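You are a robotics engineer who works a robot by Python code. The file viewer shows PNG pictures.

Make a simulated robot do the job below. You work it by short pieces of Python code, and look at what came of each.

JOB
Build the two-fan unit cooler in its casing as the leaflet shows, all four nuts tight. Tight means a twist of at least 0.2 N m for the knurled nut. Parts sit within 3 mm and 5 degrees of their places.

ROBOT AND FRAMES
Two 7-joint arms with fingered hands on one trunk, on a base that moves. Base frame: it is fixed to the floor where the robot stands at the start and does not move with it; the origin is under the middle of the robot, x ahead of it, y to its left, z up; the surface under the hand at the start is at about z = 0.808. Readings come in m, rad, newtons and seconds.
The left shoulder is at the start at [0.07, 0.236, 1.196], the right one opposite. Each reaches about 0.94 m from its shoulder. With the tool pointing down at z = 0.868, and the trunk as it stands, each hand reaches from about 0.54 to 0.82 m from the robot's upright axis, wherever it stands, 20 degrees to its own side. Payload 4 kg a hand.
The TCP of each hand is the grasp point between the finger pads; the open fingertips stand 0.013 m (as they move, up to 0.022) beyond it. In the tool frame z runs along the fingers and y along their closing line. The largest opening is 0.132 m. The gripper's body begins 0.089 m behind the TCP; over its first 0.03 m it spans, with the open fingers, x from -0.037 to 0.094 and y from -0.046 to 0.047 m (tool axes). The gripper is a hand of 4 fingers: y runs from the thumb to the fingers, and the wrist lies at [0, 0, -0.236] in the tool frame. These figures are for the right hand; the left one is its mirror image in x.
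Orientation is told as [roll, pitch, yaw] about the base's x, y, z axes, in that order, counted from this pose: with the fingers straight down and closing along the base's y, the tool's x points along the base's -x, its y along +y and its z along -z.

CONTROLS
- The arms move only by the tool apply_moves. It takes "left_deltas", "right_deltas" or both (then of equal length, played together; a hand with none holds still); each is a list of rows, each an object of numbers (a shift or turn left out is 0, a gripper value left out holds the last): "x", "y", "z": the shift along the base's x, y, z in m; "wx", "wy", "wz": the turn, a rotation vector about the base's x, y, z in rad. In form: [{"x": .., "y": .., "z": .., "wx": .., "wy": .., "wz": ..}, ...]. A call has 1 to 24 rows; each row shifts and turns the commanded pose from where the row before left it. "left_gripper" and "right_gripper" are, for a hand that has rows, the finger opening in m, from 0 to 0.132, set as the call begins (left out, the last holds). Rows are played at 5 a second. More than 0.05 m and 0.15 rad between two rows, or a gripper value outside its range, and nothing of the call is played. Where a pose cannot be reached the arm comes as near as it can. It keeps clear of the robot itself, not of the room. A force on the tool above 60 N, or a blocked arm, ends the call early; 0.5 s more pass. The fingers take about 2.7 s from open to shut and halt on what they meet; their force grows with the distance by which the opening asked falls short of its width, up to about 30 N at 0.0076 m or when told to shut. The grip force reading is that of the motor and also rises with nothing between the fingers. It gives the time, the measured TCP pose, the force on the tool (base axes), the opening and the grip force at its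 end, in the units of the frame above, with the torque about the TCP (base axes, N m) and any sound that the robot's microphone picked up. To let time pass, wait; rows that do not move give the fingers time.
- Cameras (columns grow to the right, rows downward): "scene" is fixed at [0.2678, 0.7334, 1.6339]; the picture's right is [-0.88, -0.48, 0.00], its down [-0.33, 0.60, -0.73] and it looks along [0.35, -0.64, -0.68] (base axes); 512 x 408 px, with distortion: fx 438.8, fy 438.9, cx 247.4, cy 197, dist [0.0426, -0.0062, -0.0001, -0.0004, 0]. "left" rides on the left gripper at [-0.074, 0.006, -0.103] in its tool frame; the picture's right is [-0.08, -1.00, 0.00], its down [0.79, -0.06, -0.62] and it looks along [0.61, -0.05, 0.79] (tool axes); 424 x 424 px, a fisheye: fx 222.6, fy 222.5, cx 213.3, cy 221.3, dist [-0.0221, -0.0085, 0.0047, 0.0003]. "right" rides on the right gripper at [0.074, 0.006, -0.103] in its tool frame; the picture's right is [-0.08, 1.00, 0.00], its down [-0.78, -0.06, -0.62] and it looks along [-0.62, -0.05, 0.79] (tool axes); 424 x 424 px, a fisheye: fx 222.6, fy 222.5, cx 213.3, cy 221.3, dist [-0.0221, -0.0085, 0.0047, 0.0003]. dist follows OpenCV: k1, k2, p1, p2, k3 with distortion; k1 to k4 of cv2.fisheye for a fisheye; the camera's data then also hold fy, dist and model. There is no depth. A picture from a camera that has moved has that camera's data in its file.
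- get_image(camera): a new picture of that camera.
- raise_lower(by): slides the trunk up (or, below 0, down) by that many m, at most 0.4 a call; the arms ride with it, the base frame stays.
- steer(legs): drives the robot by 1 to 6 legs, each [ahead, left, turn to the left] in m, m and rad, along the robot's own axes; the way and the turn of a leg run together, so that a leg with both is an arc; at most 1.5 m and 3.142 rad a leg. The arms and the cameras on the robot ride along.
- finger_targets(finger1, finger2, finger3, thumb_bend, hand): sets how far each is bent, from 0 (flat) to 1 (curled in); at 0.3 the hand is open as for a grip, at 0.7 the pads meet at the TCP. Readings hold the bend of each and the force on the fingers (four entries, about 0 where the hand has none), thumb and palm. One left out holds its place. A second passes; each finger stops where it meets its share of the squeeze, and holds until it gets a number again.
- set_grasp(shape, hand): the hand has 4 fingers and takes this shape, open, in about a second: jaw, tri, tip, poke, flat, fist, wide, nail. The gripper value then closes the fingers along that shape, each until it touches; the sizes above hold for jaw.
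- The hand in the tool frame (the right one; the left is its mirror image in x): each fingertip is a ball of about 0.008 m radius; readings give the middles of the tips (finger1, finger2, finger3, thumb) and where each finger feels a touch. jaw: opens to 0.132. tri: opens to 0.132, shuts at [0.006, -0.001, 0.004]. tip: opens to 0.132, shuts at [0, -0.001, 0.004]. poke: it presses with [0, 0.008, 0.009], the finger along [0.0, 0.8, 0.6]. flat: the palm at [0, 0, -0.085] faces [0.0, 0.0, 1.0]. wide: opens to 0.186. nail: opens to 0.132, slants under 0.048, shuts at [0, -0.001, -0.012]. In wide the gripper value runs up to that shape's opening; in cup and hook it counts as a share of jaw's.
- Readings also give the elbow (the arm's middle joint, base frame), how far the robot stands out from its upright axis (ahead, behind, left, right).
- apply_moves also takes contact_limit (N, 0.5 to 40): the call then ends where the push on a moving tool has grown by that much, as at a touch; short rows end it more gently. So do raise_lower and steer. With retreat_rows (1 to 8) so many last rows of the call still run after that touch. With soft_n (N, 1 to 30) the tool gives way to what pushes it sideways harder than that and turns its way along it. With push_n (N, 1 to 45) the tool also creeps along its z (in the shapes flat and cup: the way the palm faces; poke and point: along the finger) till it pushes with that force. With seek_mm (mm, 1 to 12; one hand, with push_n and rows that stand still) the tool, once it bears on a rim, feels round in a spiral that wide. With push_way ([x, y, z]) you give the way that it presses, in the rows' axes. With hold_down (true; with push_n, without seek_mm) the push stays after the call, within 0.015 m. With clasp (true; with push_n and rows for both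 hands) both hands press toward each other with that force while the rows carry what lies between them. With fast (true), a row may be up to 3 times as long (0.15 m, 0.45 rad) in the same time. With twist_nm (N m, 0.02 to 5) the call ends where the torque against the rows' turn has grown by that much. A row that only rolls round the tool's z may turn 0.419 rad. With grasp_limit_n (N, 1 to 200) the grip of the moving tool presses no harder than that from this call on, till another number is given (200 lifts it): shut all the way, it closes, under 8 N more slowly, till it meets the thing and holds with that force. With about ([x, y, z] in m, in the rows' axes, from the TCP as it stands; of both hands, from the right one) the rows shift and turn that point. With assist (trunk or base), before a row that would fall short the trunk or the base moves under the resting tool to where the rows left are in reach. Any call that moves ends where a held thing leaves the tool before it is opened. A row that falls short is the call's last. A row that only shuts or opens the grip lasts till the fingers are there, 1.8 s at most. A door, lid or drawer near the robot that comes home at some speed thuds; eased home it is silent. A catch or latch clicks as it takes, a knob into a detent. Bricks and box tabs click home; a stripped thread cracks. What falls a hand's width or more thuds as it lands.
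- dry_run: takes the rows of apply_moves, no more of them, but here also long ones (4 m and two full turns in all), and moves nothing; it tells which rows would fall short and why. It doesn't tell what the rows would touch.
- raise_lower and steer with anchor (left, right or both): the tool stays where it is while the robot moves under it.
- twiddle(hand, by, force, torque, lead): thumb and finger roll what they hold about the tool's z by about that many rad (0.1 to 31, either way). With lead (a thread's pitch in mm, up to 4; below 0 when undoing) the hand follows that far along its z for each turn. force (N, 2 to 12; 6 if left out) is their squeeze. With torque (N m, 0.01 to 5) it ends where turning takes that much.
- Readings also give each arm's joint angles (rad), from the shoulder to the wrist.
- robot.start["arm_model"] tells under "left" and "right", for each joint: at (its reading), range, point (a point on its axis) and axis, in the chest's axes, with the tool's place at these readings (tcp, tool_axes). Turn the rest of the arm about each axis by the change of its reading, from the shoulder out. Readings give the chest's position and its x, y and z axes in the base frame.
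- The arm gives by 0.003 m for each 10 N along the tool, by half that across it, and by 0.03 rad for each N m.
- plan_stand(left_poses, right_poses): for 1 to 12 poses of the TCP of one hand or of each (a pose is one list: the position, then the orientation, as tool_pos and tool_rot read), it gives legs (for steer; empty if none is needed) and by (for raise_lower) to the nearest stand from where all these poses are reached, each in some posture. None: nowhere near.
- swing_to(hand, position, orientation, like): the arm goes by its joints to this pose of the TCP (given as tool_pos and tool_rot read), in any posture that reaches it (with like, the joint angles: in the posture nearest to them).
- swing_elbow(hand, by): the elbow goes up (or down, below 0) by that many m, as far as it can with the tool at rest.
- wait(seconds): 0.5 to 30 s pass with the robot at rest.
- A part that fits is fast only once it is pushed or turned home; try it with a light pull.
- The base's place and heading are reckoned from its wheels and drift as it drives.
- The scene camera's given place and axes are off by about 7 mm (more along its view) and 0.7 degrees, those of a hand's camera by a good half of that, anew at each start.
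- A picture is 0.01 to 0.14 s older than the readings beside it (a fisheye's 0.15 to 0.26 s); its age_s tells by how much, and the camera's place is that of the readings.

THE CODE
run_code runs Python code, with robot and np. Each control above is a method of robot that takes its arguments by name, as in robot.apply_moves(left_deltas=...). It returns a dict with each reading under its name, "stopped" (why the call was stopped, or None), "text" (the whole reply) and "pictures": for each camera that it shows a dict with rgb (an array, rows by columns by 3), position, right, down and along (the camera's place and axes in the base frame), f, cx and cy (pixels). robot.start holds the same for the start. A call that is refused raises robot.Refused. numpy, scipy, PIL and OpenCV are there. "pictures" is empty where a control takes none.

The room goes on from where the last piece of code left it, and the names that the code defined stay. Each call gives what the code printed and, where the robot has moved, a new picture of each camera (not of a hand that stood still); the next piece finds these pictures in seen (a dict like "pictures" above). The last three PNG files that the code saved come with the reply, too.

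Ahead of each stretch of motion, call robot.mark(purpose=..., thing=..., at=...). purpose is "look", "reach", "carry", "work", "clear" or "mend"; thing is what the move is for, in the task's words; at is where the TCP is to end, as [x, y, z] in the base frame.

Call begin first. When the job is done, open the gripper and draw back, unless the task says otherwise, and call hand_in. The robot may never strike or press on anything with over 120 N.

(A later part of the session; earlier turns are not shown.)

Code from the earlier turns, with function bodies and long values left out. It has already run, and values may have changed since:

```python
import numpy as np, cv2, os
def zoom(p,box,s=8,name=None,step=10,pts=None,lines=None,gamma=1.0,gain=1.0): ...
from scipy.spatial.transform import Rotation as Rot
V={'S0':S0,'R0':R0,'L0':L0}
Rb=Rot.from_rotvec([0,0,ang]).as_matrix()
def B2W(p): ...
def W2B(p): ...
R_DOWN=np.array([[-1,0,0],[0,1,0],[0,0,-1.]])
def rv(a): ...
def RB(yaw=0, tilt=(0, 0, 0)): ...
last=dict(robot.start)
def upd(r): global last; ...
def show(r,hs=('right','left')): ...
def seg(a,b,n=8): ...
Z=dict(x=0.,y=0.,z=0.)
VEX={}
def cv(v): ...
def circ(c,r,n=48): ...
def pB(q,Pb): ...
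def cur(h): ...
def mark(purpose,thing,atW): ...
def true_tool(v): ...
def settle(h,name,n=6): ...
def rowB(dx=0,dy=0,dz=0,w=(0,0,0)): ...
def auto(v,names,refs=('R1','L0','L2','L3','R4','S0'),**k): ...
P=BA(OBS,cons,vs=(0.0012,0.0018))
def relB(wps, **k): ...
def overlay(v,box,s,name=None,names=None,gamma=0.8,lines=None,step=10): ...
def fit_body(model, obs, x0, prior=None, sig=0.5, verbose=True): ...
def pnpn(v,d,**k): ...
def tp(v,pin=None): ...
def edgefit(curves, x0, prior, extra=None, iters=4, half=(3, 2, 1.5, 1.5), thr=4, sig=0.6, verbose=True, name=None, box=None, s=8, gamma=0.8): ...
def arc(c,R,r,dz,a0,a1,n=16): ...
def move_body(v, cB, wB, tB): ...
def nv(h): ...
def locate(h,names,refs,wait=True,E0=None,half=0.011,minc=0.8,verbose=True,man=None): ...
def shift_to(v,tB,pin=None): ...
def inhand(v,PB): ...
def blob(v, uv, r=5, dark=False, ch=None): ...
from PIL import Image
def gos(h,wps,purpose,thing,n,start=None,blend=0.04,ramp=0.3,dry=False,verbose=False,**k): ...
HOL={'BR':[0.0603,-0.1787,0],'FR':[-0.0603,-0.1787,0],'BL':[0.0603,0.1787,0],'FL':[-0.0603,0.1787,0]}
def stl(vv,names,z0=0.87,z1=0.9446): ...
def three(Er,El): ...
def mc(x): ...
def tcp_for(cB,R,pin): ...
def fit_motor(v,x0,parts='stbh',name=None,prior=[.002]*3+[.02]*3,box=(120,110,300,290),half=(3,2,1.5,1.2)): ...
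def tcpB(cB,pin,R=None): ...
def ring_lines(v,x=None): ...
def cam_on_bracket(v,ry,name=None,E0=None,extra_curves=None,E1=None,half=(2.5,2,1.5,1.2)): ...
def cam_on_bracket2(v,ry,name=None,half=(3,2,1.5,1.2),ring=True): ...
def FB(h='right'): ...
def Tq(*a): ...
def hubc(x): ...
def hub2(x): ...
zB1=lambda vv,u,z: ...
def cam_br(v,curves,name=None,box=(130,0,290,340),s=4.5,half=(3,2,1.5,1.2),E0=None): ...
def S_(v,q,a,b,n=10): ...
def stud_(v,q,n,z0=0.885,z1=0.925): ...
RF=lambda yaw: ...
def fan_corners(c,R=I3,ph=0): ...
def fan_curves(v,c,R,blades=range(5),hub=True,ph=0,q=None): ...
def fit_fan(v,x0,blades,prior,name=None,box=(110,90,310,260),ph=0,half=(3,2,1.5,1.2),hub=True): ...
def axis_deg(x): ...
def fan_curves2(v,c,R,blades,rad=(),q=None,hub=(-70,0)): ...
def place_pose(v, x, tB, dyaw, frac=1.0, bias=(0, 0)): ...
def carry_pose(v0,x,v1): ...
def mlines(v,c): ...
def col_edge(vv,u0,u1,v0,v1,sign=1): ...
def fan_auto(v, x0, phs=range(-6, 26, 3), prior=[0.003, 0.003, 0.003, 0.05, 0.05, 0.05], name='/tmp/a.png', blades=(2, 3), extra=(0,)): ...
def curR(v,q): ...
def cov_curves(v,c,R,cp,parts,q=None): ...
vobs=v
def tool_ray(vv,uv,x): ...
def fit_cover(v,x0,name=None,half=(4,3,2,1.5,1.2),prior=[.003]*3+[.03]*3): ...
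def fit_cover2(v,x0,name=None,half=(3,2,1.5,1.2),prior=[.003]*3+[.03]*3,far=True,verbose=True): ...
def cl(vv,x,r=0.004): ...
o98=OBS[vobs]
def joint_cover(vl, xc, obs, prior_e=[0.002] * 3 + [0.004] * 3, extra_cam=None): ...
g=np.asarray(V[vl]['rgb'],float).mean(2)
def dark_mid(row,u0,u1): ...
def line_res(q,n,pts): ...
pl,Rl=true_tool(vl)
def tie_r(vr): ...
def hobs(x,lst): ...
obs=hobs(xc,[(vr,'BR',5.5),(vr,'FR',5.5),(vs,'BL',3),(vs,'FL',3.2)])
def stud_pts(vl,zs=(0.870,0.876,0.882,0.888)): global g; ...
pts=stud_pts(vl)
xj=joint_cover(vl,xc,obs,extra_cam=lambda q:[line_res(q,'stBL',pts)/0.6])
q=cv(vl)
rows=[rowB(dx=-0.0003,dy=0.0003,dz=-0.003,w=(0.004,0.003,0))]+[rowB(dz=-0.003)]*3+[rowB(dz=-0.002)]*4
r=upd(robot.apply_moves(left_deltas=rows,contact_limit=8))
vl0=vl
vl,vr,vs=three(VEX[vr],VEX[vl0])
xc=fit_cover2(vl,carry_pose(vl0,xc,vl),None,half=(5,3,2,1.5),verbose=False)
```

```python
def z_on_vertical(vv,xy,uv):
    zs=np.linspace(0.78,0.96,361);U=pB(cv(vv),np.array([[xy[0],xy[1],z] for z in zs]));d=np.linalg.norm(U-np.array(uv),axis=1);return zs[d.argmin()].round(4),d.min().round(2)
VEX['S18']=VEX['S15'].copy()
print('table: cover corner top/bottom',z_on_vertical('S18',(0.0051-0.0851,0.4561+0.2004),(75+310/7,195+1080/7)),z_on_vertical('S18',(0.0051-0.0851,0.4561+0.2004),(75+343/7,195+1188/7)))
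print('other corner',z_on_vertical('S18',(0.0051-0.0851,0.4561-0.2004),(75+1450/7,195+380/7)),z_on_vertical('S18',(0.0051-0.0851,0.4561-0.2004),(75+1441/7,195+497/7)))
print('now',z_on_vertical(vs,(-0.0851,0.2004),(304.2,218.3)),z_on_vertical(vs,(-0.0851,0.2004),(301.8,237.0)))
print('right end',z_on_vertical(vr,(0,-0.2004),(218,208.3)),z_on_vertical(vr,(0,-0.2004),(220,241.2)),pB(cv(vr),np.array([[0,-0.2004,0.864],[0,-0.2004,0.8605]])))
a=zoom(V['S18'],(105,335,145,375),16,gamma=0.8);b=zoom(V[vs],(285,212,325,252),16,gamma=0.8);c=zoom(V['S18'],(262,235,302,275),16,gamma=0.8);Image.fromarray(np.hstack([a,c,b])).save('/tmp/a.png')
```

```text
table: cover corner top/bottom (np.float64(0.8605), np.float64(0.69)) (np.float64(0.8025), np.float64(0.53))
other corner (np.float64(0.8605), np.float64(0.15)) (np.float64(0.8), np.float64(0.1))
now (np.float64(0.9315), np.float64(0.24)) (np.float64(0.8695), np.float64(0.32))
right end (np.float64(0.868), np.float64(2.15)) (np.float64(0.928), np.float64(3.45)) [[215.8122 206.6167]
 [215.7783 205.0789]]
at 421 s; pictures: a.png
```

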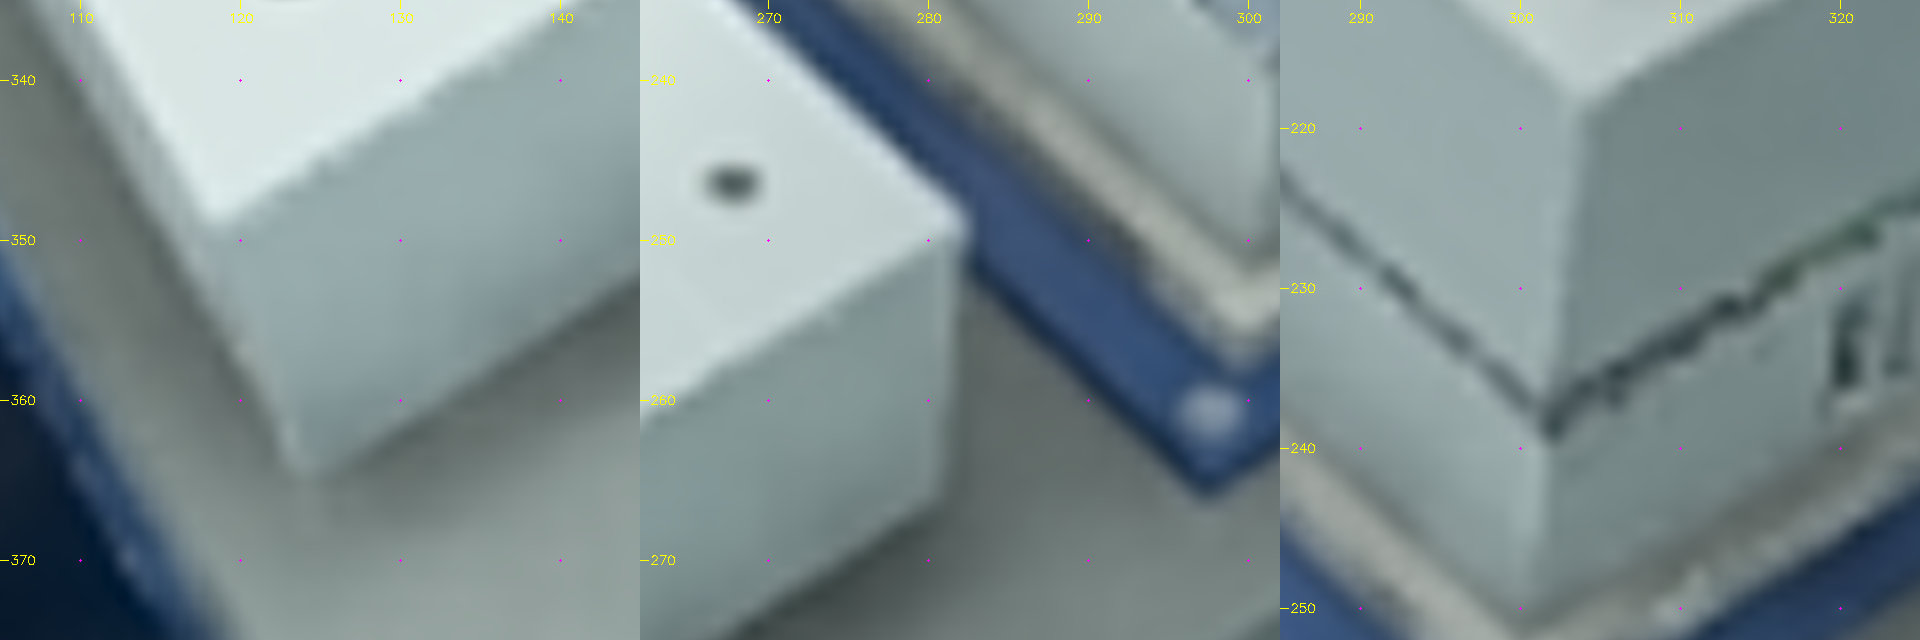

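```python
import inspect
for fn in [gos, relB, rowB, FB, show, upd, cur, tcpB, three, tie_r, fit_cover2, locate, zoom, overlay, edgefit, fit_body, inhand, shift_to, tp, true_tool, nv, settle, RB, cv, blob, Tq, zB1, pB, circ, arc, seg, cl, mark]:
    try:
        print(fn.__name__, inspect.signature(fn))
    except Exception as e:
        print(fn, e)
print(Z)
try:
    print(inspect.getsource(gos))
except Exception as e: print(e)
print(list(last.keys()))
```

```text
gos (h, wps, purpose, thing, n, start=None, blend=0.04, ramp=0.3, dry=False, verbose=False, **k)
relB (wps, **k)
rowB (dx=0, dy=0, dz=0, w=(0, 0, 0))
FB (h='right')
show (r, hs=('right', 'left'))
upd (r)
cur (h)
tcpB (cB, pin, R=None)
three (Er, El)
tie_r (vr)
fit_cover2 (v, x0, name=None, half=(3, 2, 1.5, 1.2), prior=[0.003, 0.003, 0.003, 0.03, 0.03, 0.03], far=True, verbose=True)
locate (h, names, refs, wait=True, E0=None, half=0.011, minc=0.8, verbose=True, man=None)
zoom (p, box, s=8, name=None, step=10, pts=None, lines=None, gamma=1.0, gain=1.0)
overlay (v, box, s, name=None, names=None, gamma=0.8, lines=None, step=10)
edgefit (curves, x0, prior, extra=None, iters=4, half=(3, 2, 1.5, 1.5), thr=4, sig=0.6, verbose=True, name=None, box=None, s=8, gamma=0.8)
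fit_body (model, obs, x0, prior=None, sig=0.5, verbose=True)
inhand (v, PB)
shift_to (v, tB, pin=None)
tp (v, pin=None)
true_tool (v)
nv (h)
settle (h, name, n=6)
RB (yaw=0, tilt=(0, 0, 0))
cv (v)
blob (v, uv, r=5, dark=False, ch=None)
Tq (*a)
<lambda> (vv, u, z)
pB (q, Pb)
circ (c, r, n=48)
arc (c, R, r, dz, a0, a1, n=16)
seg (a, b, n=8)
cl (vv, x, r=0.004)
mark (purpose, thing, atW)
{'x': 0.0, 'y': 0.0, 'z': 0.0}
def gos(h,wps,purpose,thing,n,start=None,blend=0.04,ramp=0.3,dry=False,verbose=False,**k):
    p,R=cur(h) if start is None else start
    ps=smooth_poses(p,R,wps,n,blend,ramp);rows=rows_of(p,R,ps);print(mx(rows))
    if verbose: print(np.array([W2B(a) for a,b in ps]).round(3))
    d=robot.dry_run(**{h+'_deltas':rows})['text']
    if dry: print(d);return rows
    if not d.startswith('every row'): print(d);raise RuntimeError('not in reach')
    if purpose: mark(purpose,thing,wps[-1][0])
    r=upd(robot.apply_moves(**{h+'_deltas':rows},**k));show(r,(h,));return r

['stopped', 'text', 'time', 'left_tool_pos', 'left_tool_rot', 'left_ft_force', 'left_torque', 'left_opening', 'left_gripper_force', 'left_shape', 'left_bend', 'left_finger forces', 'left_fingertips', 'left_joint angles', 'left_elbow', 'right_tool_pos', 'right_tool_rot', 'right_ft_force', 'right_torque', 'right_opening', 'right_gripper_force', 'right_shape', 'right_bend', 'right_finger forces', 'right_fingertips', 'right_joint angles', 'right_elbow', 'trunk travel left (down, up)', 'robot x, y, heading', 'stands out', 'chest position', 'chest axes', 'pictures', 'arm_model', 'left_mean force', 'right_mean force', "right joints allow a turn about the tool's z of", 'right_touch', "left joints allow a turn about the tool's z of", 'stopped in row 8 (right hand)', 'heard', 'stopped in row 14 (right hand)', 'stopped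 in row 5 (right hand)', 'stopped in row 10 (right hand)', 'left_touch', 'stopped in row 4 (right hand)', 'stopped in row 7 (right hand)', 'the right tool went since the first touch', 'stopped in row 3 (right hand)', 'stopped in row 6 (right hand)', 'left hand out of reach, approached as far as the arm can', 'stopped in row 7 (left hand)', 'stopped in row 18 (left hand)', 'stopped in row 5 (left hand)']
at 421 s; pictures: none, as the robot has not moved
```

```python
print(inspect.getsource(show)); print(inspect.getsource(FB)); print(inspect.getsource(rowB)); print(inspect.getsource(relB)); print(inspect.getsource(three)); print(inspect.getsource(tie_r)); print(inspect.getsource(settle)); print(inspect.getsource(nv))
show(last)
from PIL import Image
for n_,v_ in (('a',vl),('b',vr),('c',vs)):
    im=Image.fromarray(V[v_]['rgb'] if isinstance(v_,str) else v_['rgb']); im=im.resize((im.width*2,im.height*2),Image.LANCZOS); im.save(f'/tmp/{n_}.png')
print(type(vl), vl if isinstance(vl,str) else list(vl.keys()))
```

```text
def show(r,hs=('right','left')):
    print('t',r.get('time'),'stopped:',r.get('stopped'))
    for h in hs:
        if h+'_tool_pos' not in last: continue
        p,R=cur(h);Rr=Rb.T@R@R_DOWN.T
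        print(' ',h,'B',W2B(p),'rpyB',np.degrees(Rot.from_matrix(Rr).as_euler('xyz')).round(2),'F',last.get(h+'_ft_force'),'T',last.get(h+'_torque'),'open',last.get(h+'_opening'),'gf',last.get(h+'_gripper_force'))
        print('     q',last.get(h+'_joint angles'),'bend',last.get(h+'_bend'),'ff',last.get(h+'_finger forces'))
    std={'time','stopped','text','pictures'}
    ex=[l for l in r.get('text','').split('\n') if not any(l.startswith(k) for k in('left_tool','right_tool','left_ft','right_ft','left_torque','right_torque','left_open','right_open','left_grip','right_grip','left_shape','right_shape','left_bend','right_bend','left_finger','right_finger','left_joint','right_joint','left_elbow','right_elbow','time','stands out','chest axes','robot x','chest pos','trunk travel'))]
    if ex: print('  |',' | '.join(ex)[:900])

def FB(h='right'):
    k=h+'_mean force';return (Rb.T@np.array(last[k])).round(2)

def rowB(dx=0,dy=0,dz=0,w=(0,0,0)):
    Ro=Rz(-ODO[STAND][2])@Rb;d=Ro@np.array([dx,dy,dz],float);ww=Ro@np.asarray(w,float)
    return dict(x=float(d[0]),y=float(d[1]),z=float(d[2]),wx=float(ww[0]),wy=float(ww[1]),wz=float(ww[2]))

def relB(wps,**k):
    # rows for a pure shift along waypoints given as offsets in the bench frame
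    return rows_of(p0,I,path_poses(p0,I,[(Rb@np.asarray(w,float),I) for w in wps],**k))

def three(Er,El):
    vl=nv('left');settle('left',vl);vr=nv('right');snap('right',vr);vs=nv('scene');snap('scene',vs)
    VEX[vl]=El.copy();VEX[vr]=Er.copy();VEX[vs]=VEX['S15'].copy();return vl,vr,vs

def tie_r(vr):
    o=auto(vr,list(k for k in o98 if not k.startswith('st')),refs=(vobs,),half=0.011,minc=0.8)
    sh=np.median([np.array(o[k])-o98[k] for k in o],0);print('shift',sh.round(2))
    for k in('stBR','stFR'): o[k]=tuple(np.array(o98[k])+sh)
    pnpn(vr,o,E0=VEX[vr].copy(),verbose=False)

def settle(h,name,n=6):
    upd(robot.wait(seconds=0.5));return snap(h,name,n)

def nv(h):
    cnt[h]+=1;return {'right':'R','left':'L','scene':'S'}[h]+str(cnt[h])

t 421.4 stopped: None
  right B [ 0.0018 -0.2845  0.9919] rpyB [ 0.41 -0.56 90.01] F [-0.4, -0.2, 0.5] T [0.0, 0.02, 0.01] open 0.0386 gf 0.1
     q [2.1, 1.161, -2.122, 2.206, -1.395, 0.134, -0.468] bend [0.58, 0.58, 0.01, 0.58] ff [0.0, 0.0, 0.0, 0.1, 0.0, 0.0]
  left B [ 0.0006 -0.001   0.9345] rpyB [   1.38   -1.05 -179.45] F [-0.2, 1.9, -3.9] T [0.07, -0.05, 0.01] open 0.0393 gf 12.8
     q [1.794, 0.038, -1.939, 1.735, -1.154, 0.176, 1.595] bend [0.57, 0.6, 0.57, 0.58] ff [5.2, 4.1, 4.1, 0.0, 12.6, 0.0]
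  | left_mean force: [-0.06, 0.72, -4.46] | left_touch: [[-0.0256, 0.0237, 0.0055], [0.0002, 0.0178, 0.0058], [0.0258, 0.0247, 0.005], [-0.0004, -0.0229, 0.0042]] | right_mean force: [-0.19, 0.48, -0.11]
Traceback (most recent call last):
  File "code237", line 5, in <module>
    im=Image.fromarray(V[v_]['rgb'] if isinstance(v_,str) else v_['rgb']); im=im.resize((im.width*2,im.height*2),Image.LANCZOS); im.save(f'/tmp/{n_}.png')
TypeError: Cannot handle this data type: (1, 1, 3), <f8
at 421 s; pictures: none, as the robot has not moved
```

```python
def sv(v_,name,s=2,gamma=0.85):
    a=V[v_]['rgb'] if isinstance(v_,str) else v_['rgb']
    a=(np.clip(np.asarray(a,float)/255,0,1)**gamma*255).astype(np.uint8)
    im=Image.fromarray(a); im=im.resize((int(im.width*s),int(im.height*s)),Image.LANCZOS); im.save(name)
sv(vl,'a.png');sv(vr,'b.png');sv(vs,'c.png')
print(vl,vr,vs)
```

```text
L50 R102 S23
at 421 s; pictures: a.png, b.png, c.png
```

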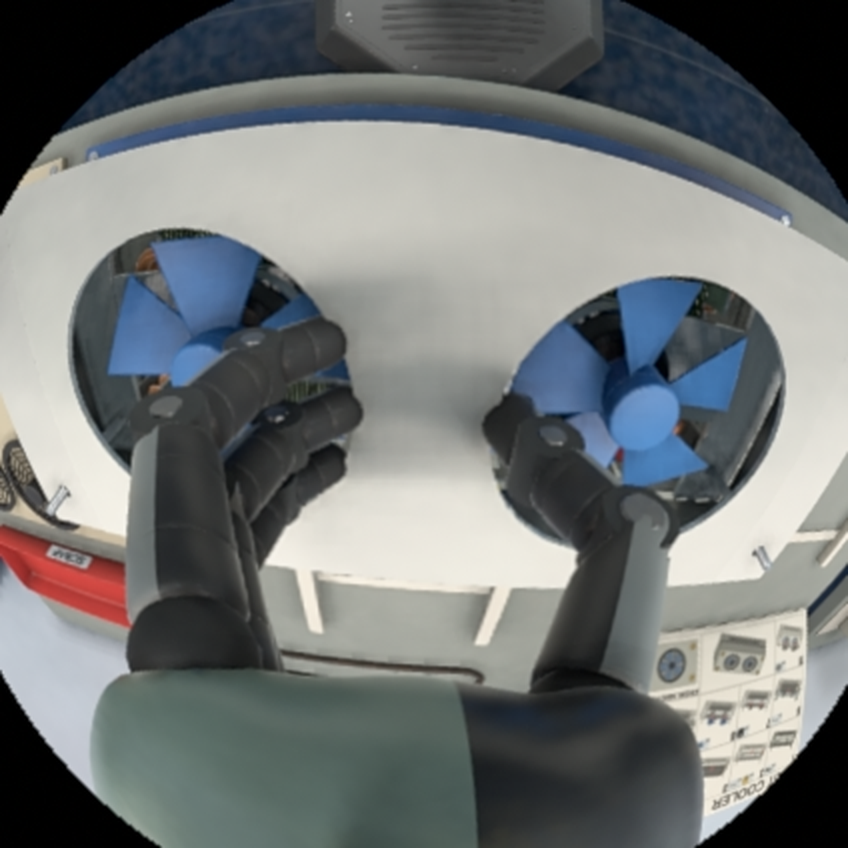

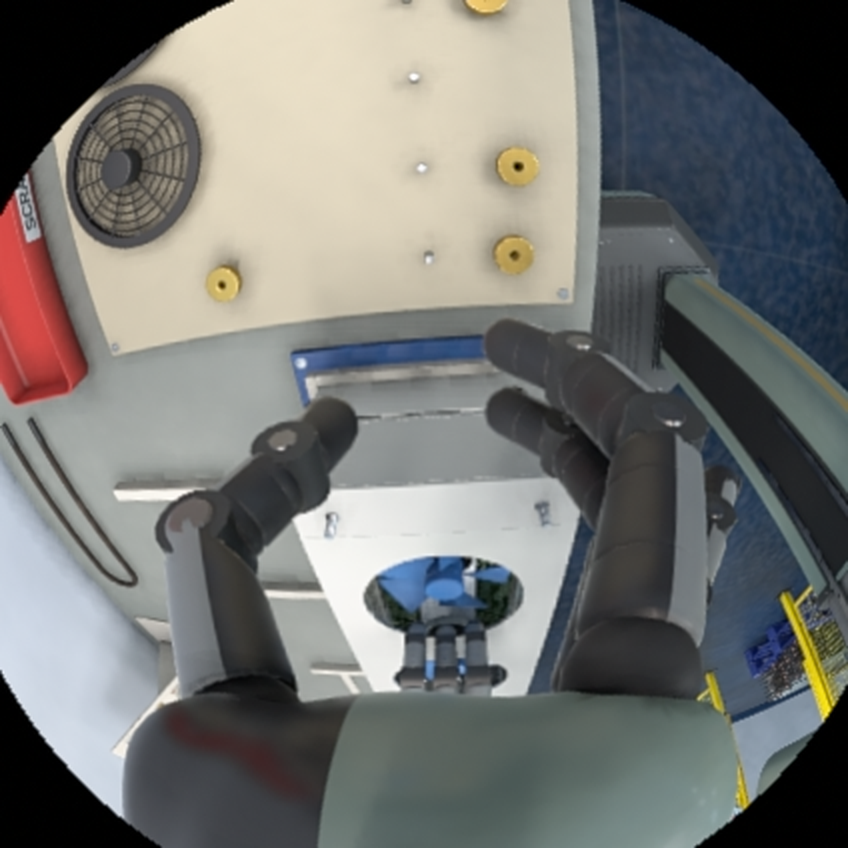

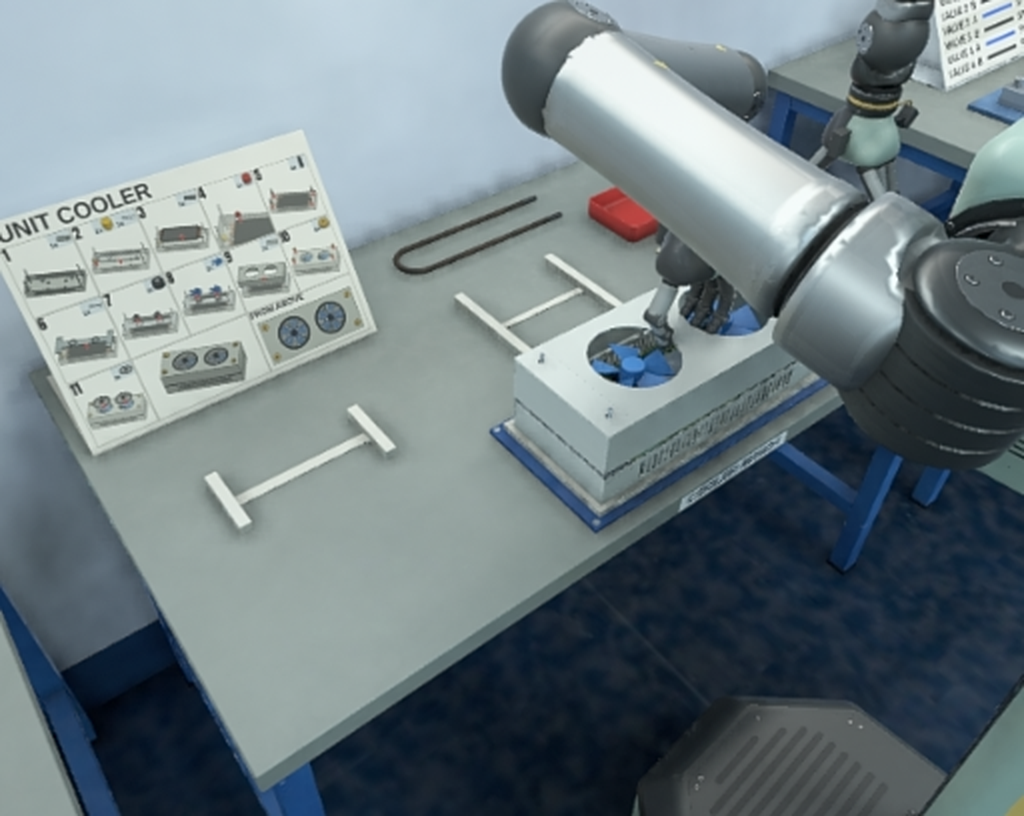

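```python
p,R=cur('left')
mark('carry','cover',p+np.array([0,0,-0.003]))
r=upd(robot.apply_moves(left_deltas=[rowB(dz=-0.001)]*3+[Z,Z],contact_limit=8));show(r,('left',));print(FB('left'))
El=VEX[vl].copy();Er=VEX[vr].copy()
vl,vr,vs=three(El,Er);print(FB('left'))
zoom(V[vs],(235,150,345,275),7,'a.png');zoom(V[vr],(135,165,305,275),6,'b.png')
```

```text
t 422.5 stopped: None
  left B [-0.0003 -0.0018  0.9325] rpyB [   1.54   -0.96 -179.4 ] F [1.9, 1.1, 1.5] T [0.0, -0.01, -0.02] open 0.0389 gf 12.6
     q [1.792, 0.04, -1.939, 1.737, -1.154, 0.173, 1.595] bend [0.57, 0.6, 0.57, 0.58] ff [5.8, 3.4, 4.5, 0.0, 12.1, 0.0]
  | left_mean force: [0.8, -0.41, 0.87] | left_touch: [[-0.026, 0.0246, 0.0045], [-0.0001, 0.0179, 0.0053], [0.0262, 0.0252, 0.0043], [0.0001, -0.0228, 0.0037]] | right_mean force: [0.18, 0.01, -0.33] | left joints allow a turn about the tool's z of: [4.363, -1.396]
[ 0.9  -0.05  0.87]
[1.1  0.01 1.42]
at 423 s; pictures: scene, a.png, b.png
```

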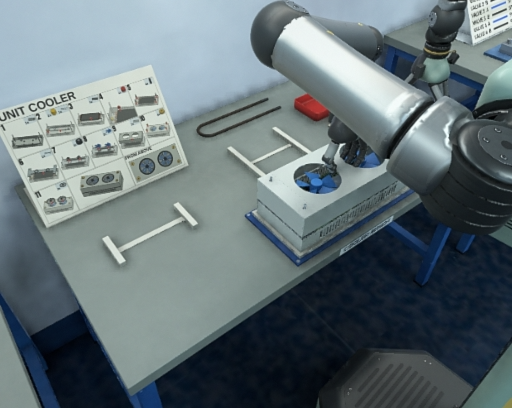

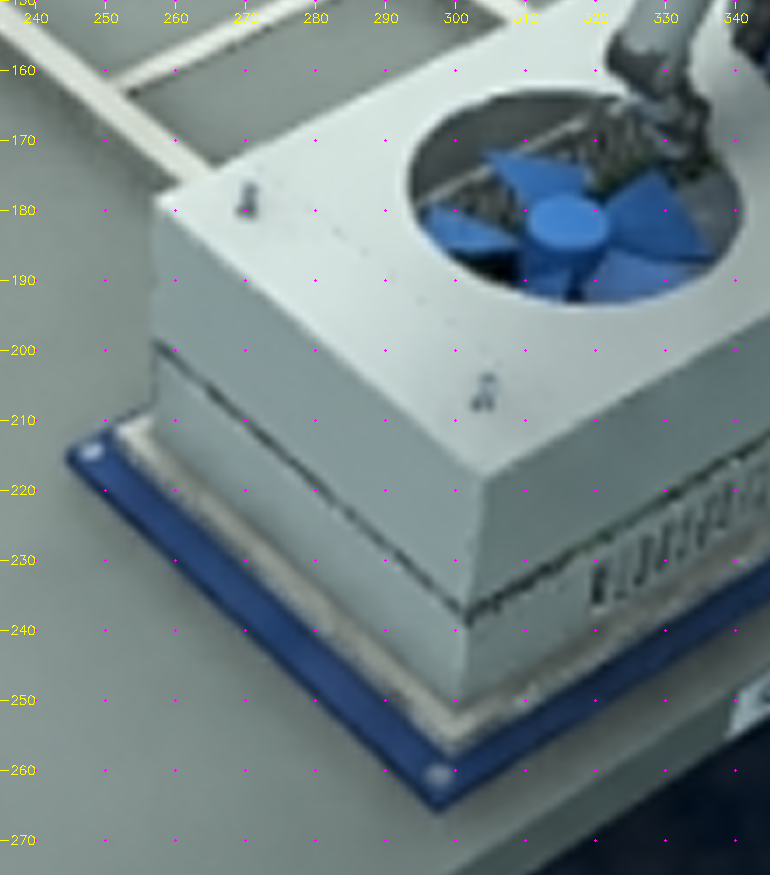

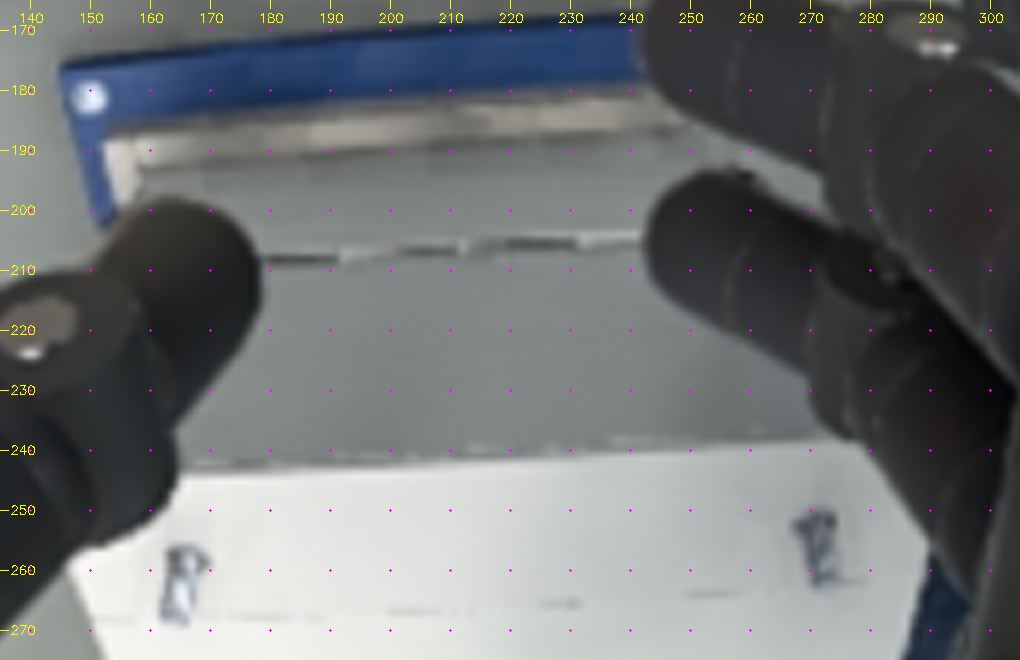

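```python
zoom(V[vs],(285,165,415,265),8,'a.png')
zoom(V[vs],(70,135,185,205),10,'b.png')
import os
print(sorted([f for f in os.listdir('.') if f.endswith('.png')]))
print([k for k in V.keys()][:40])
```

```text
['a.png', 'b.png', 'c.png', 'l.png', 'leaf.png', 'ol.png', 'or.png', 'os.png', 'r.png', 'scene.png']
['S0', 'R0', 'L0', 'R1', 'L1', 'R2', 'R3', 'R4', 'L2', 'R5', 'S2', 'R6', 'L3', 'S3', 'R7', 'R8', 'R9', 'R10', 'R11', 'R12', 'R13', 'R14', 'R15', 'R16', 'R17', 'R18', 'R19', 'R20', 'R21', 'L4', 'R22', 'L5', 'S4', 'R23', 'L6', 'R24', 'L7', 'R25', 'L8', 'R26']
at 423 s; pictures: a.png, b.png
```

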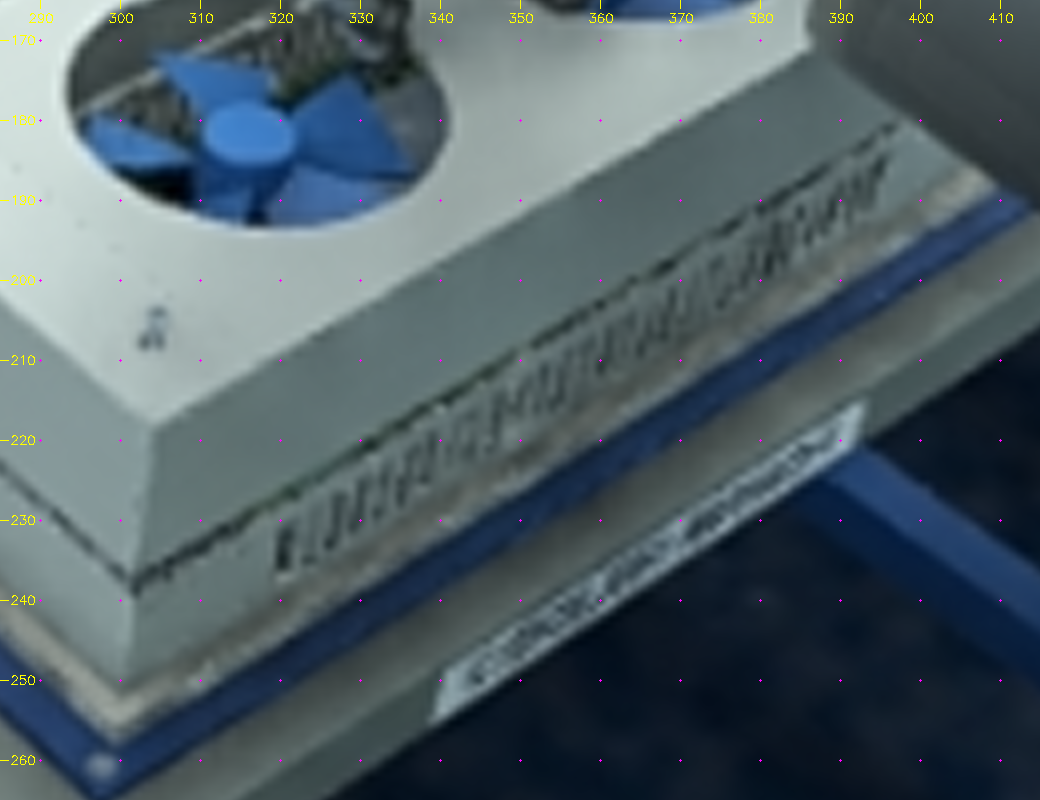

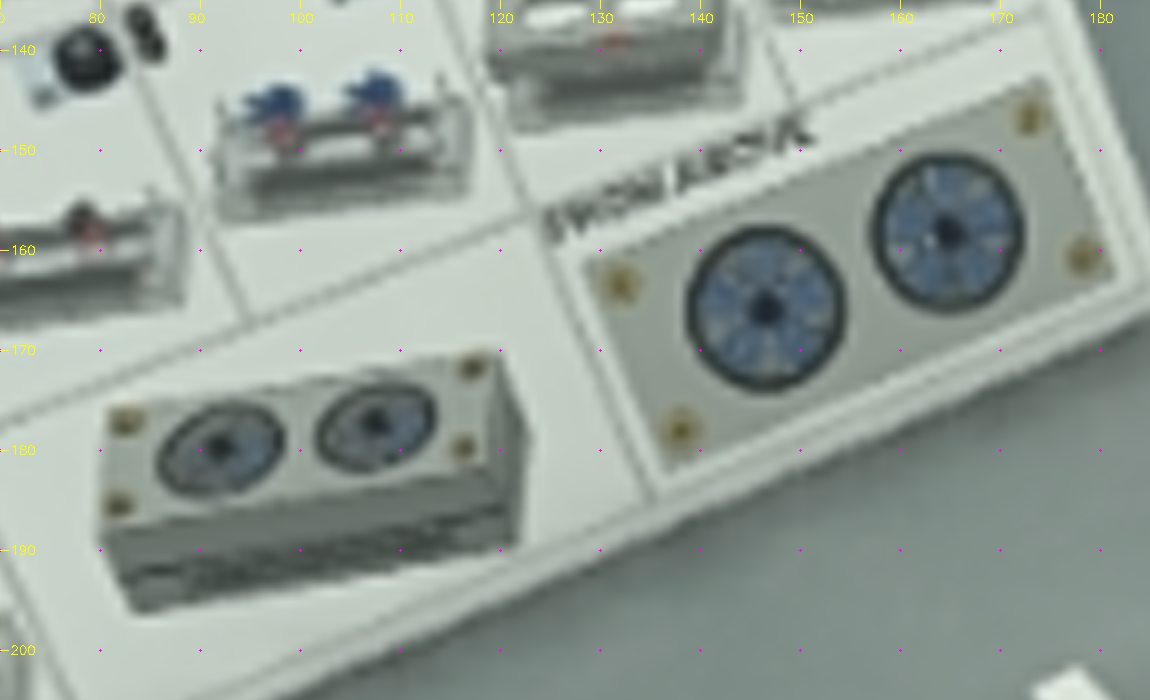

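View /tmp/leaf.png

```text
The path /tmp/leaf.png does not exist. Please provide a valid path.
```

```python
print(os.getcwd())
im=Image.open('leaf.png');print(im.size);im.save('a.png')
for k in V:
    if k[0]=='L':
        try:
            p_,R_=true_tool(k) if k in VEX else (None,None)
            if p_ is not None: print(k,W2B(p_).round(3),np.degrees(Rot.from_matrix(Rb.T@R_@R_DOWN.T).as_euler('xyz')).round(0))
        except Exception as e: print(k,'err',e)
```

```text
/workdir/runs/start0
(1800, 1300)
L0 [-0.034  0.071  1.116] [ 0. -0. 24.]
L2 [0.102 0.035 1.114] [ 0.  0. 10.]
L3 [0.208 0.4   1.001] [ -0.  -0. 180.]
L4 [0.173 0.347 1.091] [ -0.  -0. 176.]
L5 [0.155 0.136 0.888] [  -0.  -10. -180.]
L6 [0.154 0.136 0.858] [  -0.  -10. -180.]
L9 [-0.046  0.135  0.898] [   0.  -10. -180.]
L10 [-0.044  0.136  0.869] [  -0.  -10. -180.]
L11 [-0.044  0.134  0.867] [   0.  -10. -180.]
L12 [-0.045  0.135  0.866] [  -0.  -10. -180.]
L13 [0.112 0.352 0.976] [ 0. -0. 90.]
L15 [0.113 0.353 0.975] [ 0. -0. 90.]
L16 [0.196 0.453 0.855] [ 0. -0. 90.]
L17 [0.195 0.452 0.822] [ 1. -0. 90.]
L18 [0.195 0.451 0.819] [ 1. -0. 90.]
L19 [0.194 0.451 0.832] [ 1. -0. 90.]
L22 [0.213 0.45  0.831] [ 1. -0. 90.]
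L23 [0.21  0.45  0.824] [ 1. -0. 90.]
L24 [0.211 0.452 0.825] [ 1. -0. 90.]
L25 [0.209 0.452 0.837] [ 1. -0. 90.]
L26 [0.205 0.452 0.822] [ 2.  0. 89.]
L27 [0.205 0.452 0.822] [ 2.  0. 89.]
L28 [0.205 0.454 0.829] [ 2.  0. 89.]
L29 [0.205 0.454 0.829] [ 2.  0. 89.]
L30 [-0.011 -0.     0.969] [ 2.  0. 90.]
L31 [-0.01   0.     0.953] [ 2.  0. 90.]
L32 [-0.009 -0.001  0.944] [ 2.  0. 90.]
L33 [-0.008 -0.001  0.87 ] [ 2.  0. 90.]
L34 [0.004 0.457 0.987] [ 0. -0. 90.]
L35 [0.005 0.455 0.988] [ 0. -0. 90.]
L36 [0.004 0.456 0.884] [   1.   -0. -180.]
L37 [0.006 0.452 0.865] [  1.  -0. 180.]
L38 [0.005 0.454 0.863] [   0.   -0. -180.]
L39 [0.004 0.452 0.868] [   0.   -0. -180.]
L40 [0.005 0.453 0.88 ] [  -0.   -0. -180.]
L41 [0.005 0.453 0.88 ] [  -0.   -0. -180.]
L42 [0.005 0.454 0.864] [   3.    0. -180.]
L43 [0.005 0.453 0.864] [  3.  -0. 180.]
L44 [0.005 0.452 0.877] [   3.   -0. -180.]
L45 [0.005 0.452 0.877] [   3.   -0. -180.]
L46 [0.005 0.429 1.023] [   4.   -1. -180.]
L47 [ 0.001 -0.003  0.957] [  4.  -0. 180.]
L48 [-0.    -0.003  0.954] [   3.   -1. -180.]
L49 [ 0.001 -0.003  0.939] [   2.   -1. -180.]
L50 [ 0.001 -0.003  0.933] [   2.   -1. -180.]
L51 [-0.004 -0.002  0.932] [   2.   -1. -180.]
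at 423 s; pictures: a.png
```

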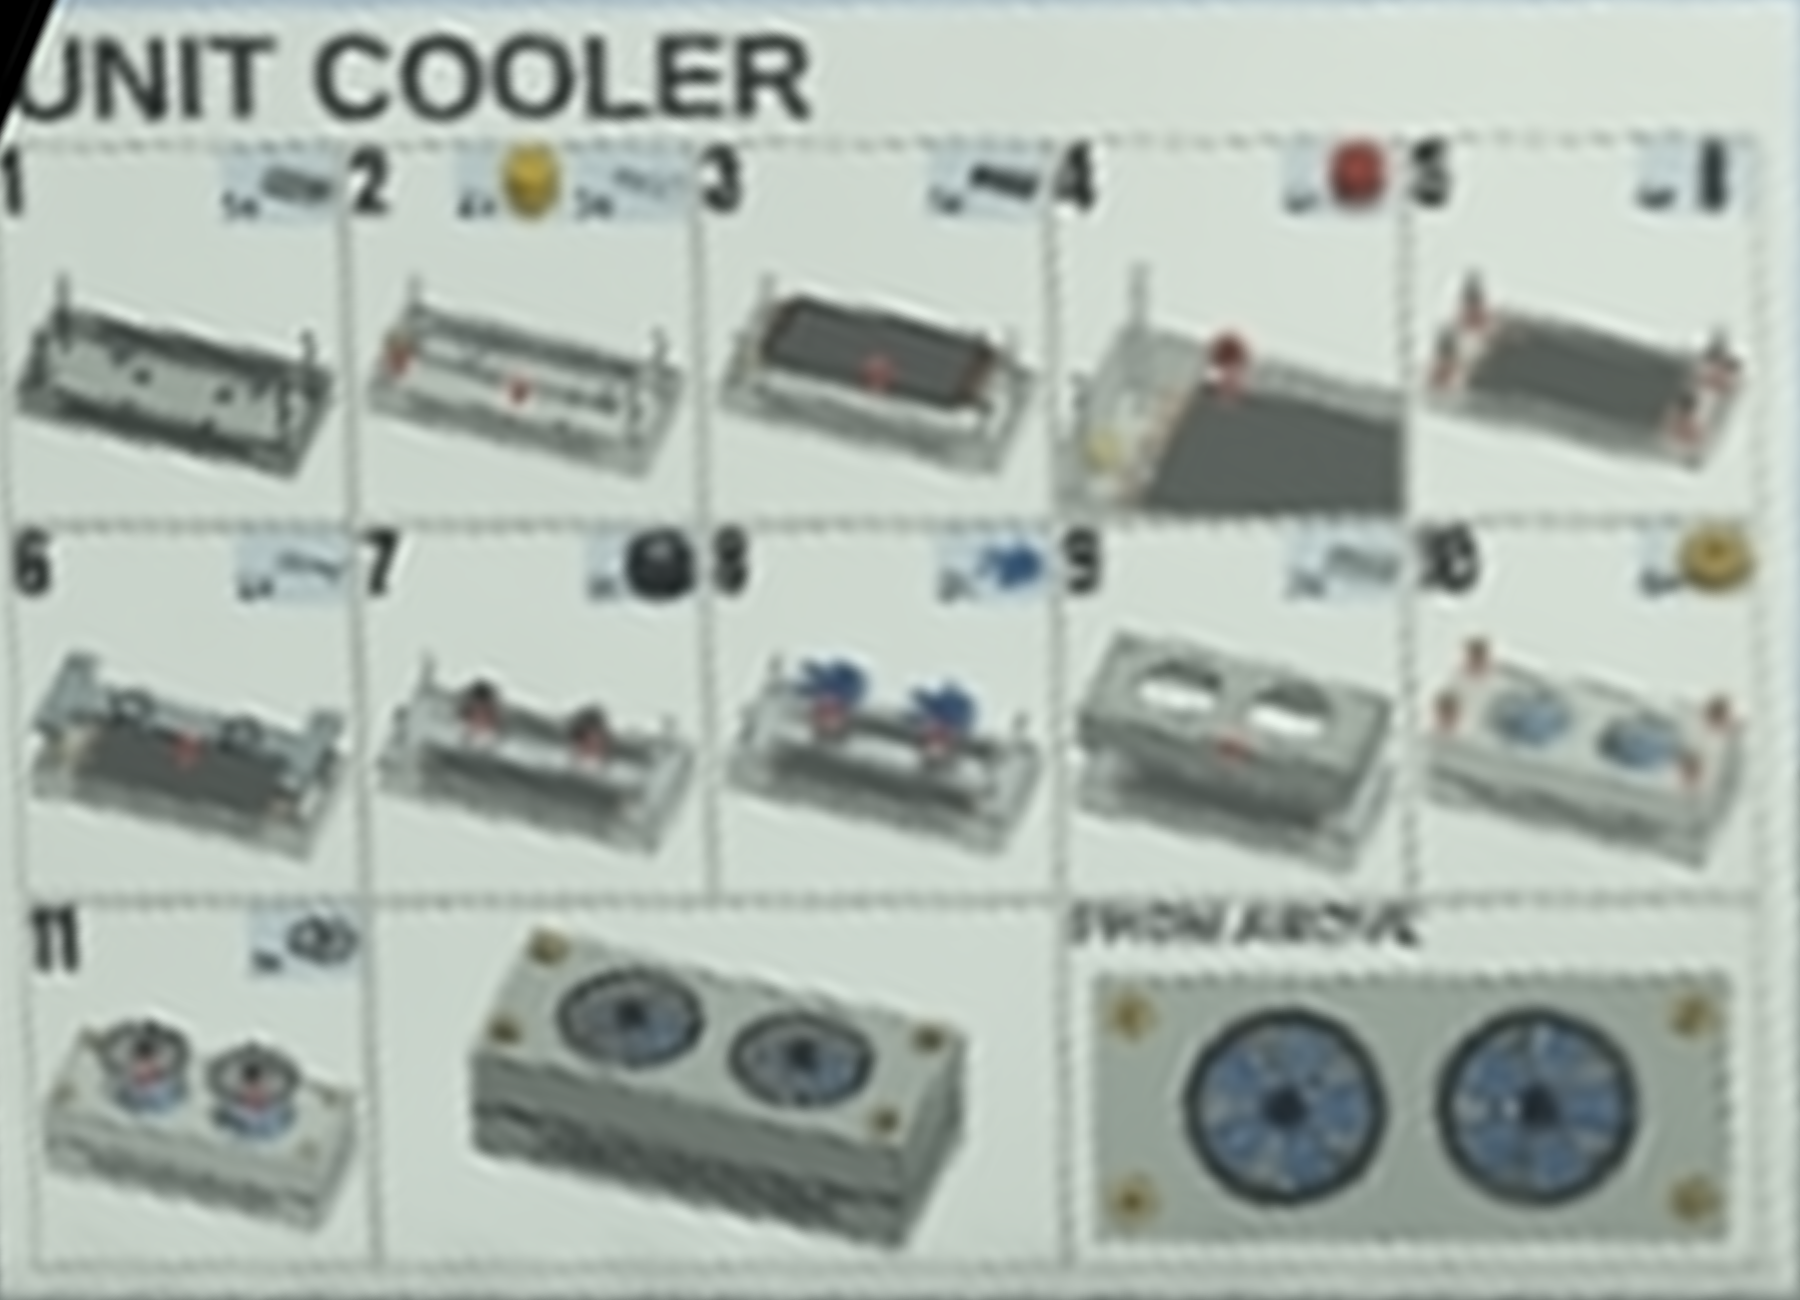

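```python
show(last,('left',));print(last['robot x, y, heading'])
p,R=cur('left')
wps=[(p+np.array([0,0,0.05]),R),(B2W([0,0.25,1.0]),RB(115)),(B2W([0,0.36,0.97]),RB(90))]
rows=gos('left',wps,None,None,17,blend=0.03,dry=True,verbose=True)
```

```text
t 423.0 stopped: None
  left B [-0.0004 -0.0018  0.9325] rpyB [   1.55   -0.98 -179.4 ] F [1.2, -0.4, 1.3] T [-0.05, -0.03, 0.01] open 0.0389 gf 13.1
     q [1.792, 0.04, -1.939, 1.737, -1.154, 0.173, 1.595] bend [0.57, 0.6, 0.57, 0.58] ff [6.0, 3.5, 4.5, 0.0, 12.1, 0.0]
  | left_mean force: [1.01, -0.44, 1.42] | left_touch: [[-0.0256, 0.0243, 0.0052], [-0.0006, 0.0185, 0.005], [0.0259, 0.0248, 0.0048], [-0.0004, -0.0231, 0.0043]] | right_mean force: [-0.08, -0.17, 0.05]
[0.0831, 0.0406, -0.315]
(17, np.float64(0.0328), np.float64(0.131))
[[-0.    -0.002  0.939]
 [-0.    -0.002  0.956]
 [-0.     0.004  0.975]
 [-0.     0.024  0.984]
 [-0.     0.053  0.986]
 [-0.     0.082  0.988]
 [-0.     0.11   0.99 ]
 [-0.     0.139  0.992]
 [-0.     0.168  0.994]
 [-0.     0.197  0.996]
 [-0.     0.226  0.998]
 [-0.     0.256  0.997]
 [-0.     0.288  0.99 ]
 [-0.     0.317  0.982]
 [ 0.     0.34   0.975]
 [-0.     0.355  0.971]
 [ 0.     0.36   0.97 ]]
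every row is in reach
left fingertips at the last pose, as now bent (base frame): [[0.615, 0.215, 0.962], [0.61, 0.192, 0.962], [0.595, 0.174, 0.962], [0.658, 0.17, 0.964]]
at 423 s; pictures: scene
```

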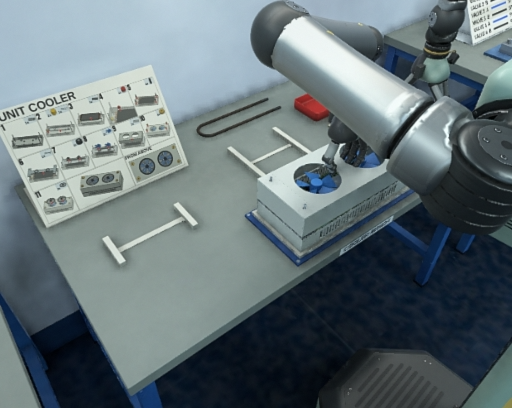

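```python
mark('clear','cover',wps[-1][0])
r=upd(robot.apply_moves(left_deltas=[Z,Z],left_gripper=0.054));show(r,('left',))
p,R=cur('left')
wps=[(p+np.array([0,0,0.055]),R),(B2W([0,0.25,1.0]),RB(115)),(B2W([0,0.36,0.97]),RB(90))]
if abs(last['left_ft_force'][2])<3 and max(last['left_finger forces'])<1.5:
    r=gos('left',wps,'clear','cover',17,blend=0.03)
    vl,vr,vs=three(VEX['L34'],Er)
    sv(vl,'a.png');sv(vr,'b.png');sv(vs,'c.png')
```

```text
t 425.1 stopped: None
  left B [-0.0005 -0.0019  0.9325] rpyB [   1.51   -1.   -179.44] F [-0.3, 0.7, 0.0] T [0.07, 0.0, 0.05] open 0.0537 gf 0.0
     q [1.791, 0.04, -1.939, 1.737, -1.155, 0.173, 1.593] bend [0.53, 0.54, 0.53, 0.54] ff [0.1, 0.1, 0.0, 0.0, 0.1, 0.0]
  | left_mean force: [-0.21, 0.21, -1.46] | right_mean force: [-0.04, 0.01, 0.09] | left joints allow a turn about the tool's z of: [4.363, -1.396]
(17, np.float64(0.0331), np.float64(0.132))
t 429.6 stopped: None
  left B [0.0014 0.3611 0.9671] rpyB [-0.26  0.02 90.21] F [0.0, 0.1, 0.3] T [0.03, -0.02, 0.01] open 0.0535 gf 0.1
     q [2.054, 0.913, -2.236, 1.983, -1.204, 0.154, -0.67] bend [0.53, 0.54, 0.53, 0.54] ff [0.1, 0.1, 0.0, 0.0, 0.1, 0.0]
  | left joints allow a turn about the tool's z of: [2.269, -3.665]
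at 430 s; pictures: scene, left, a.png, b.png, c.png
```

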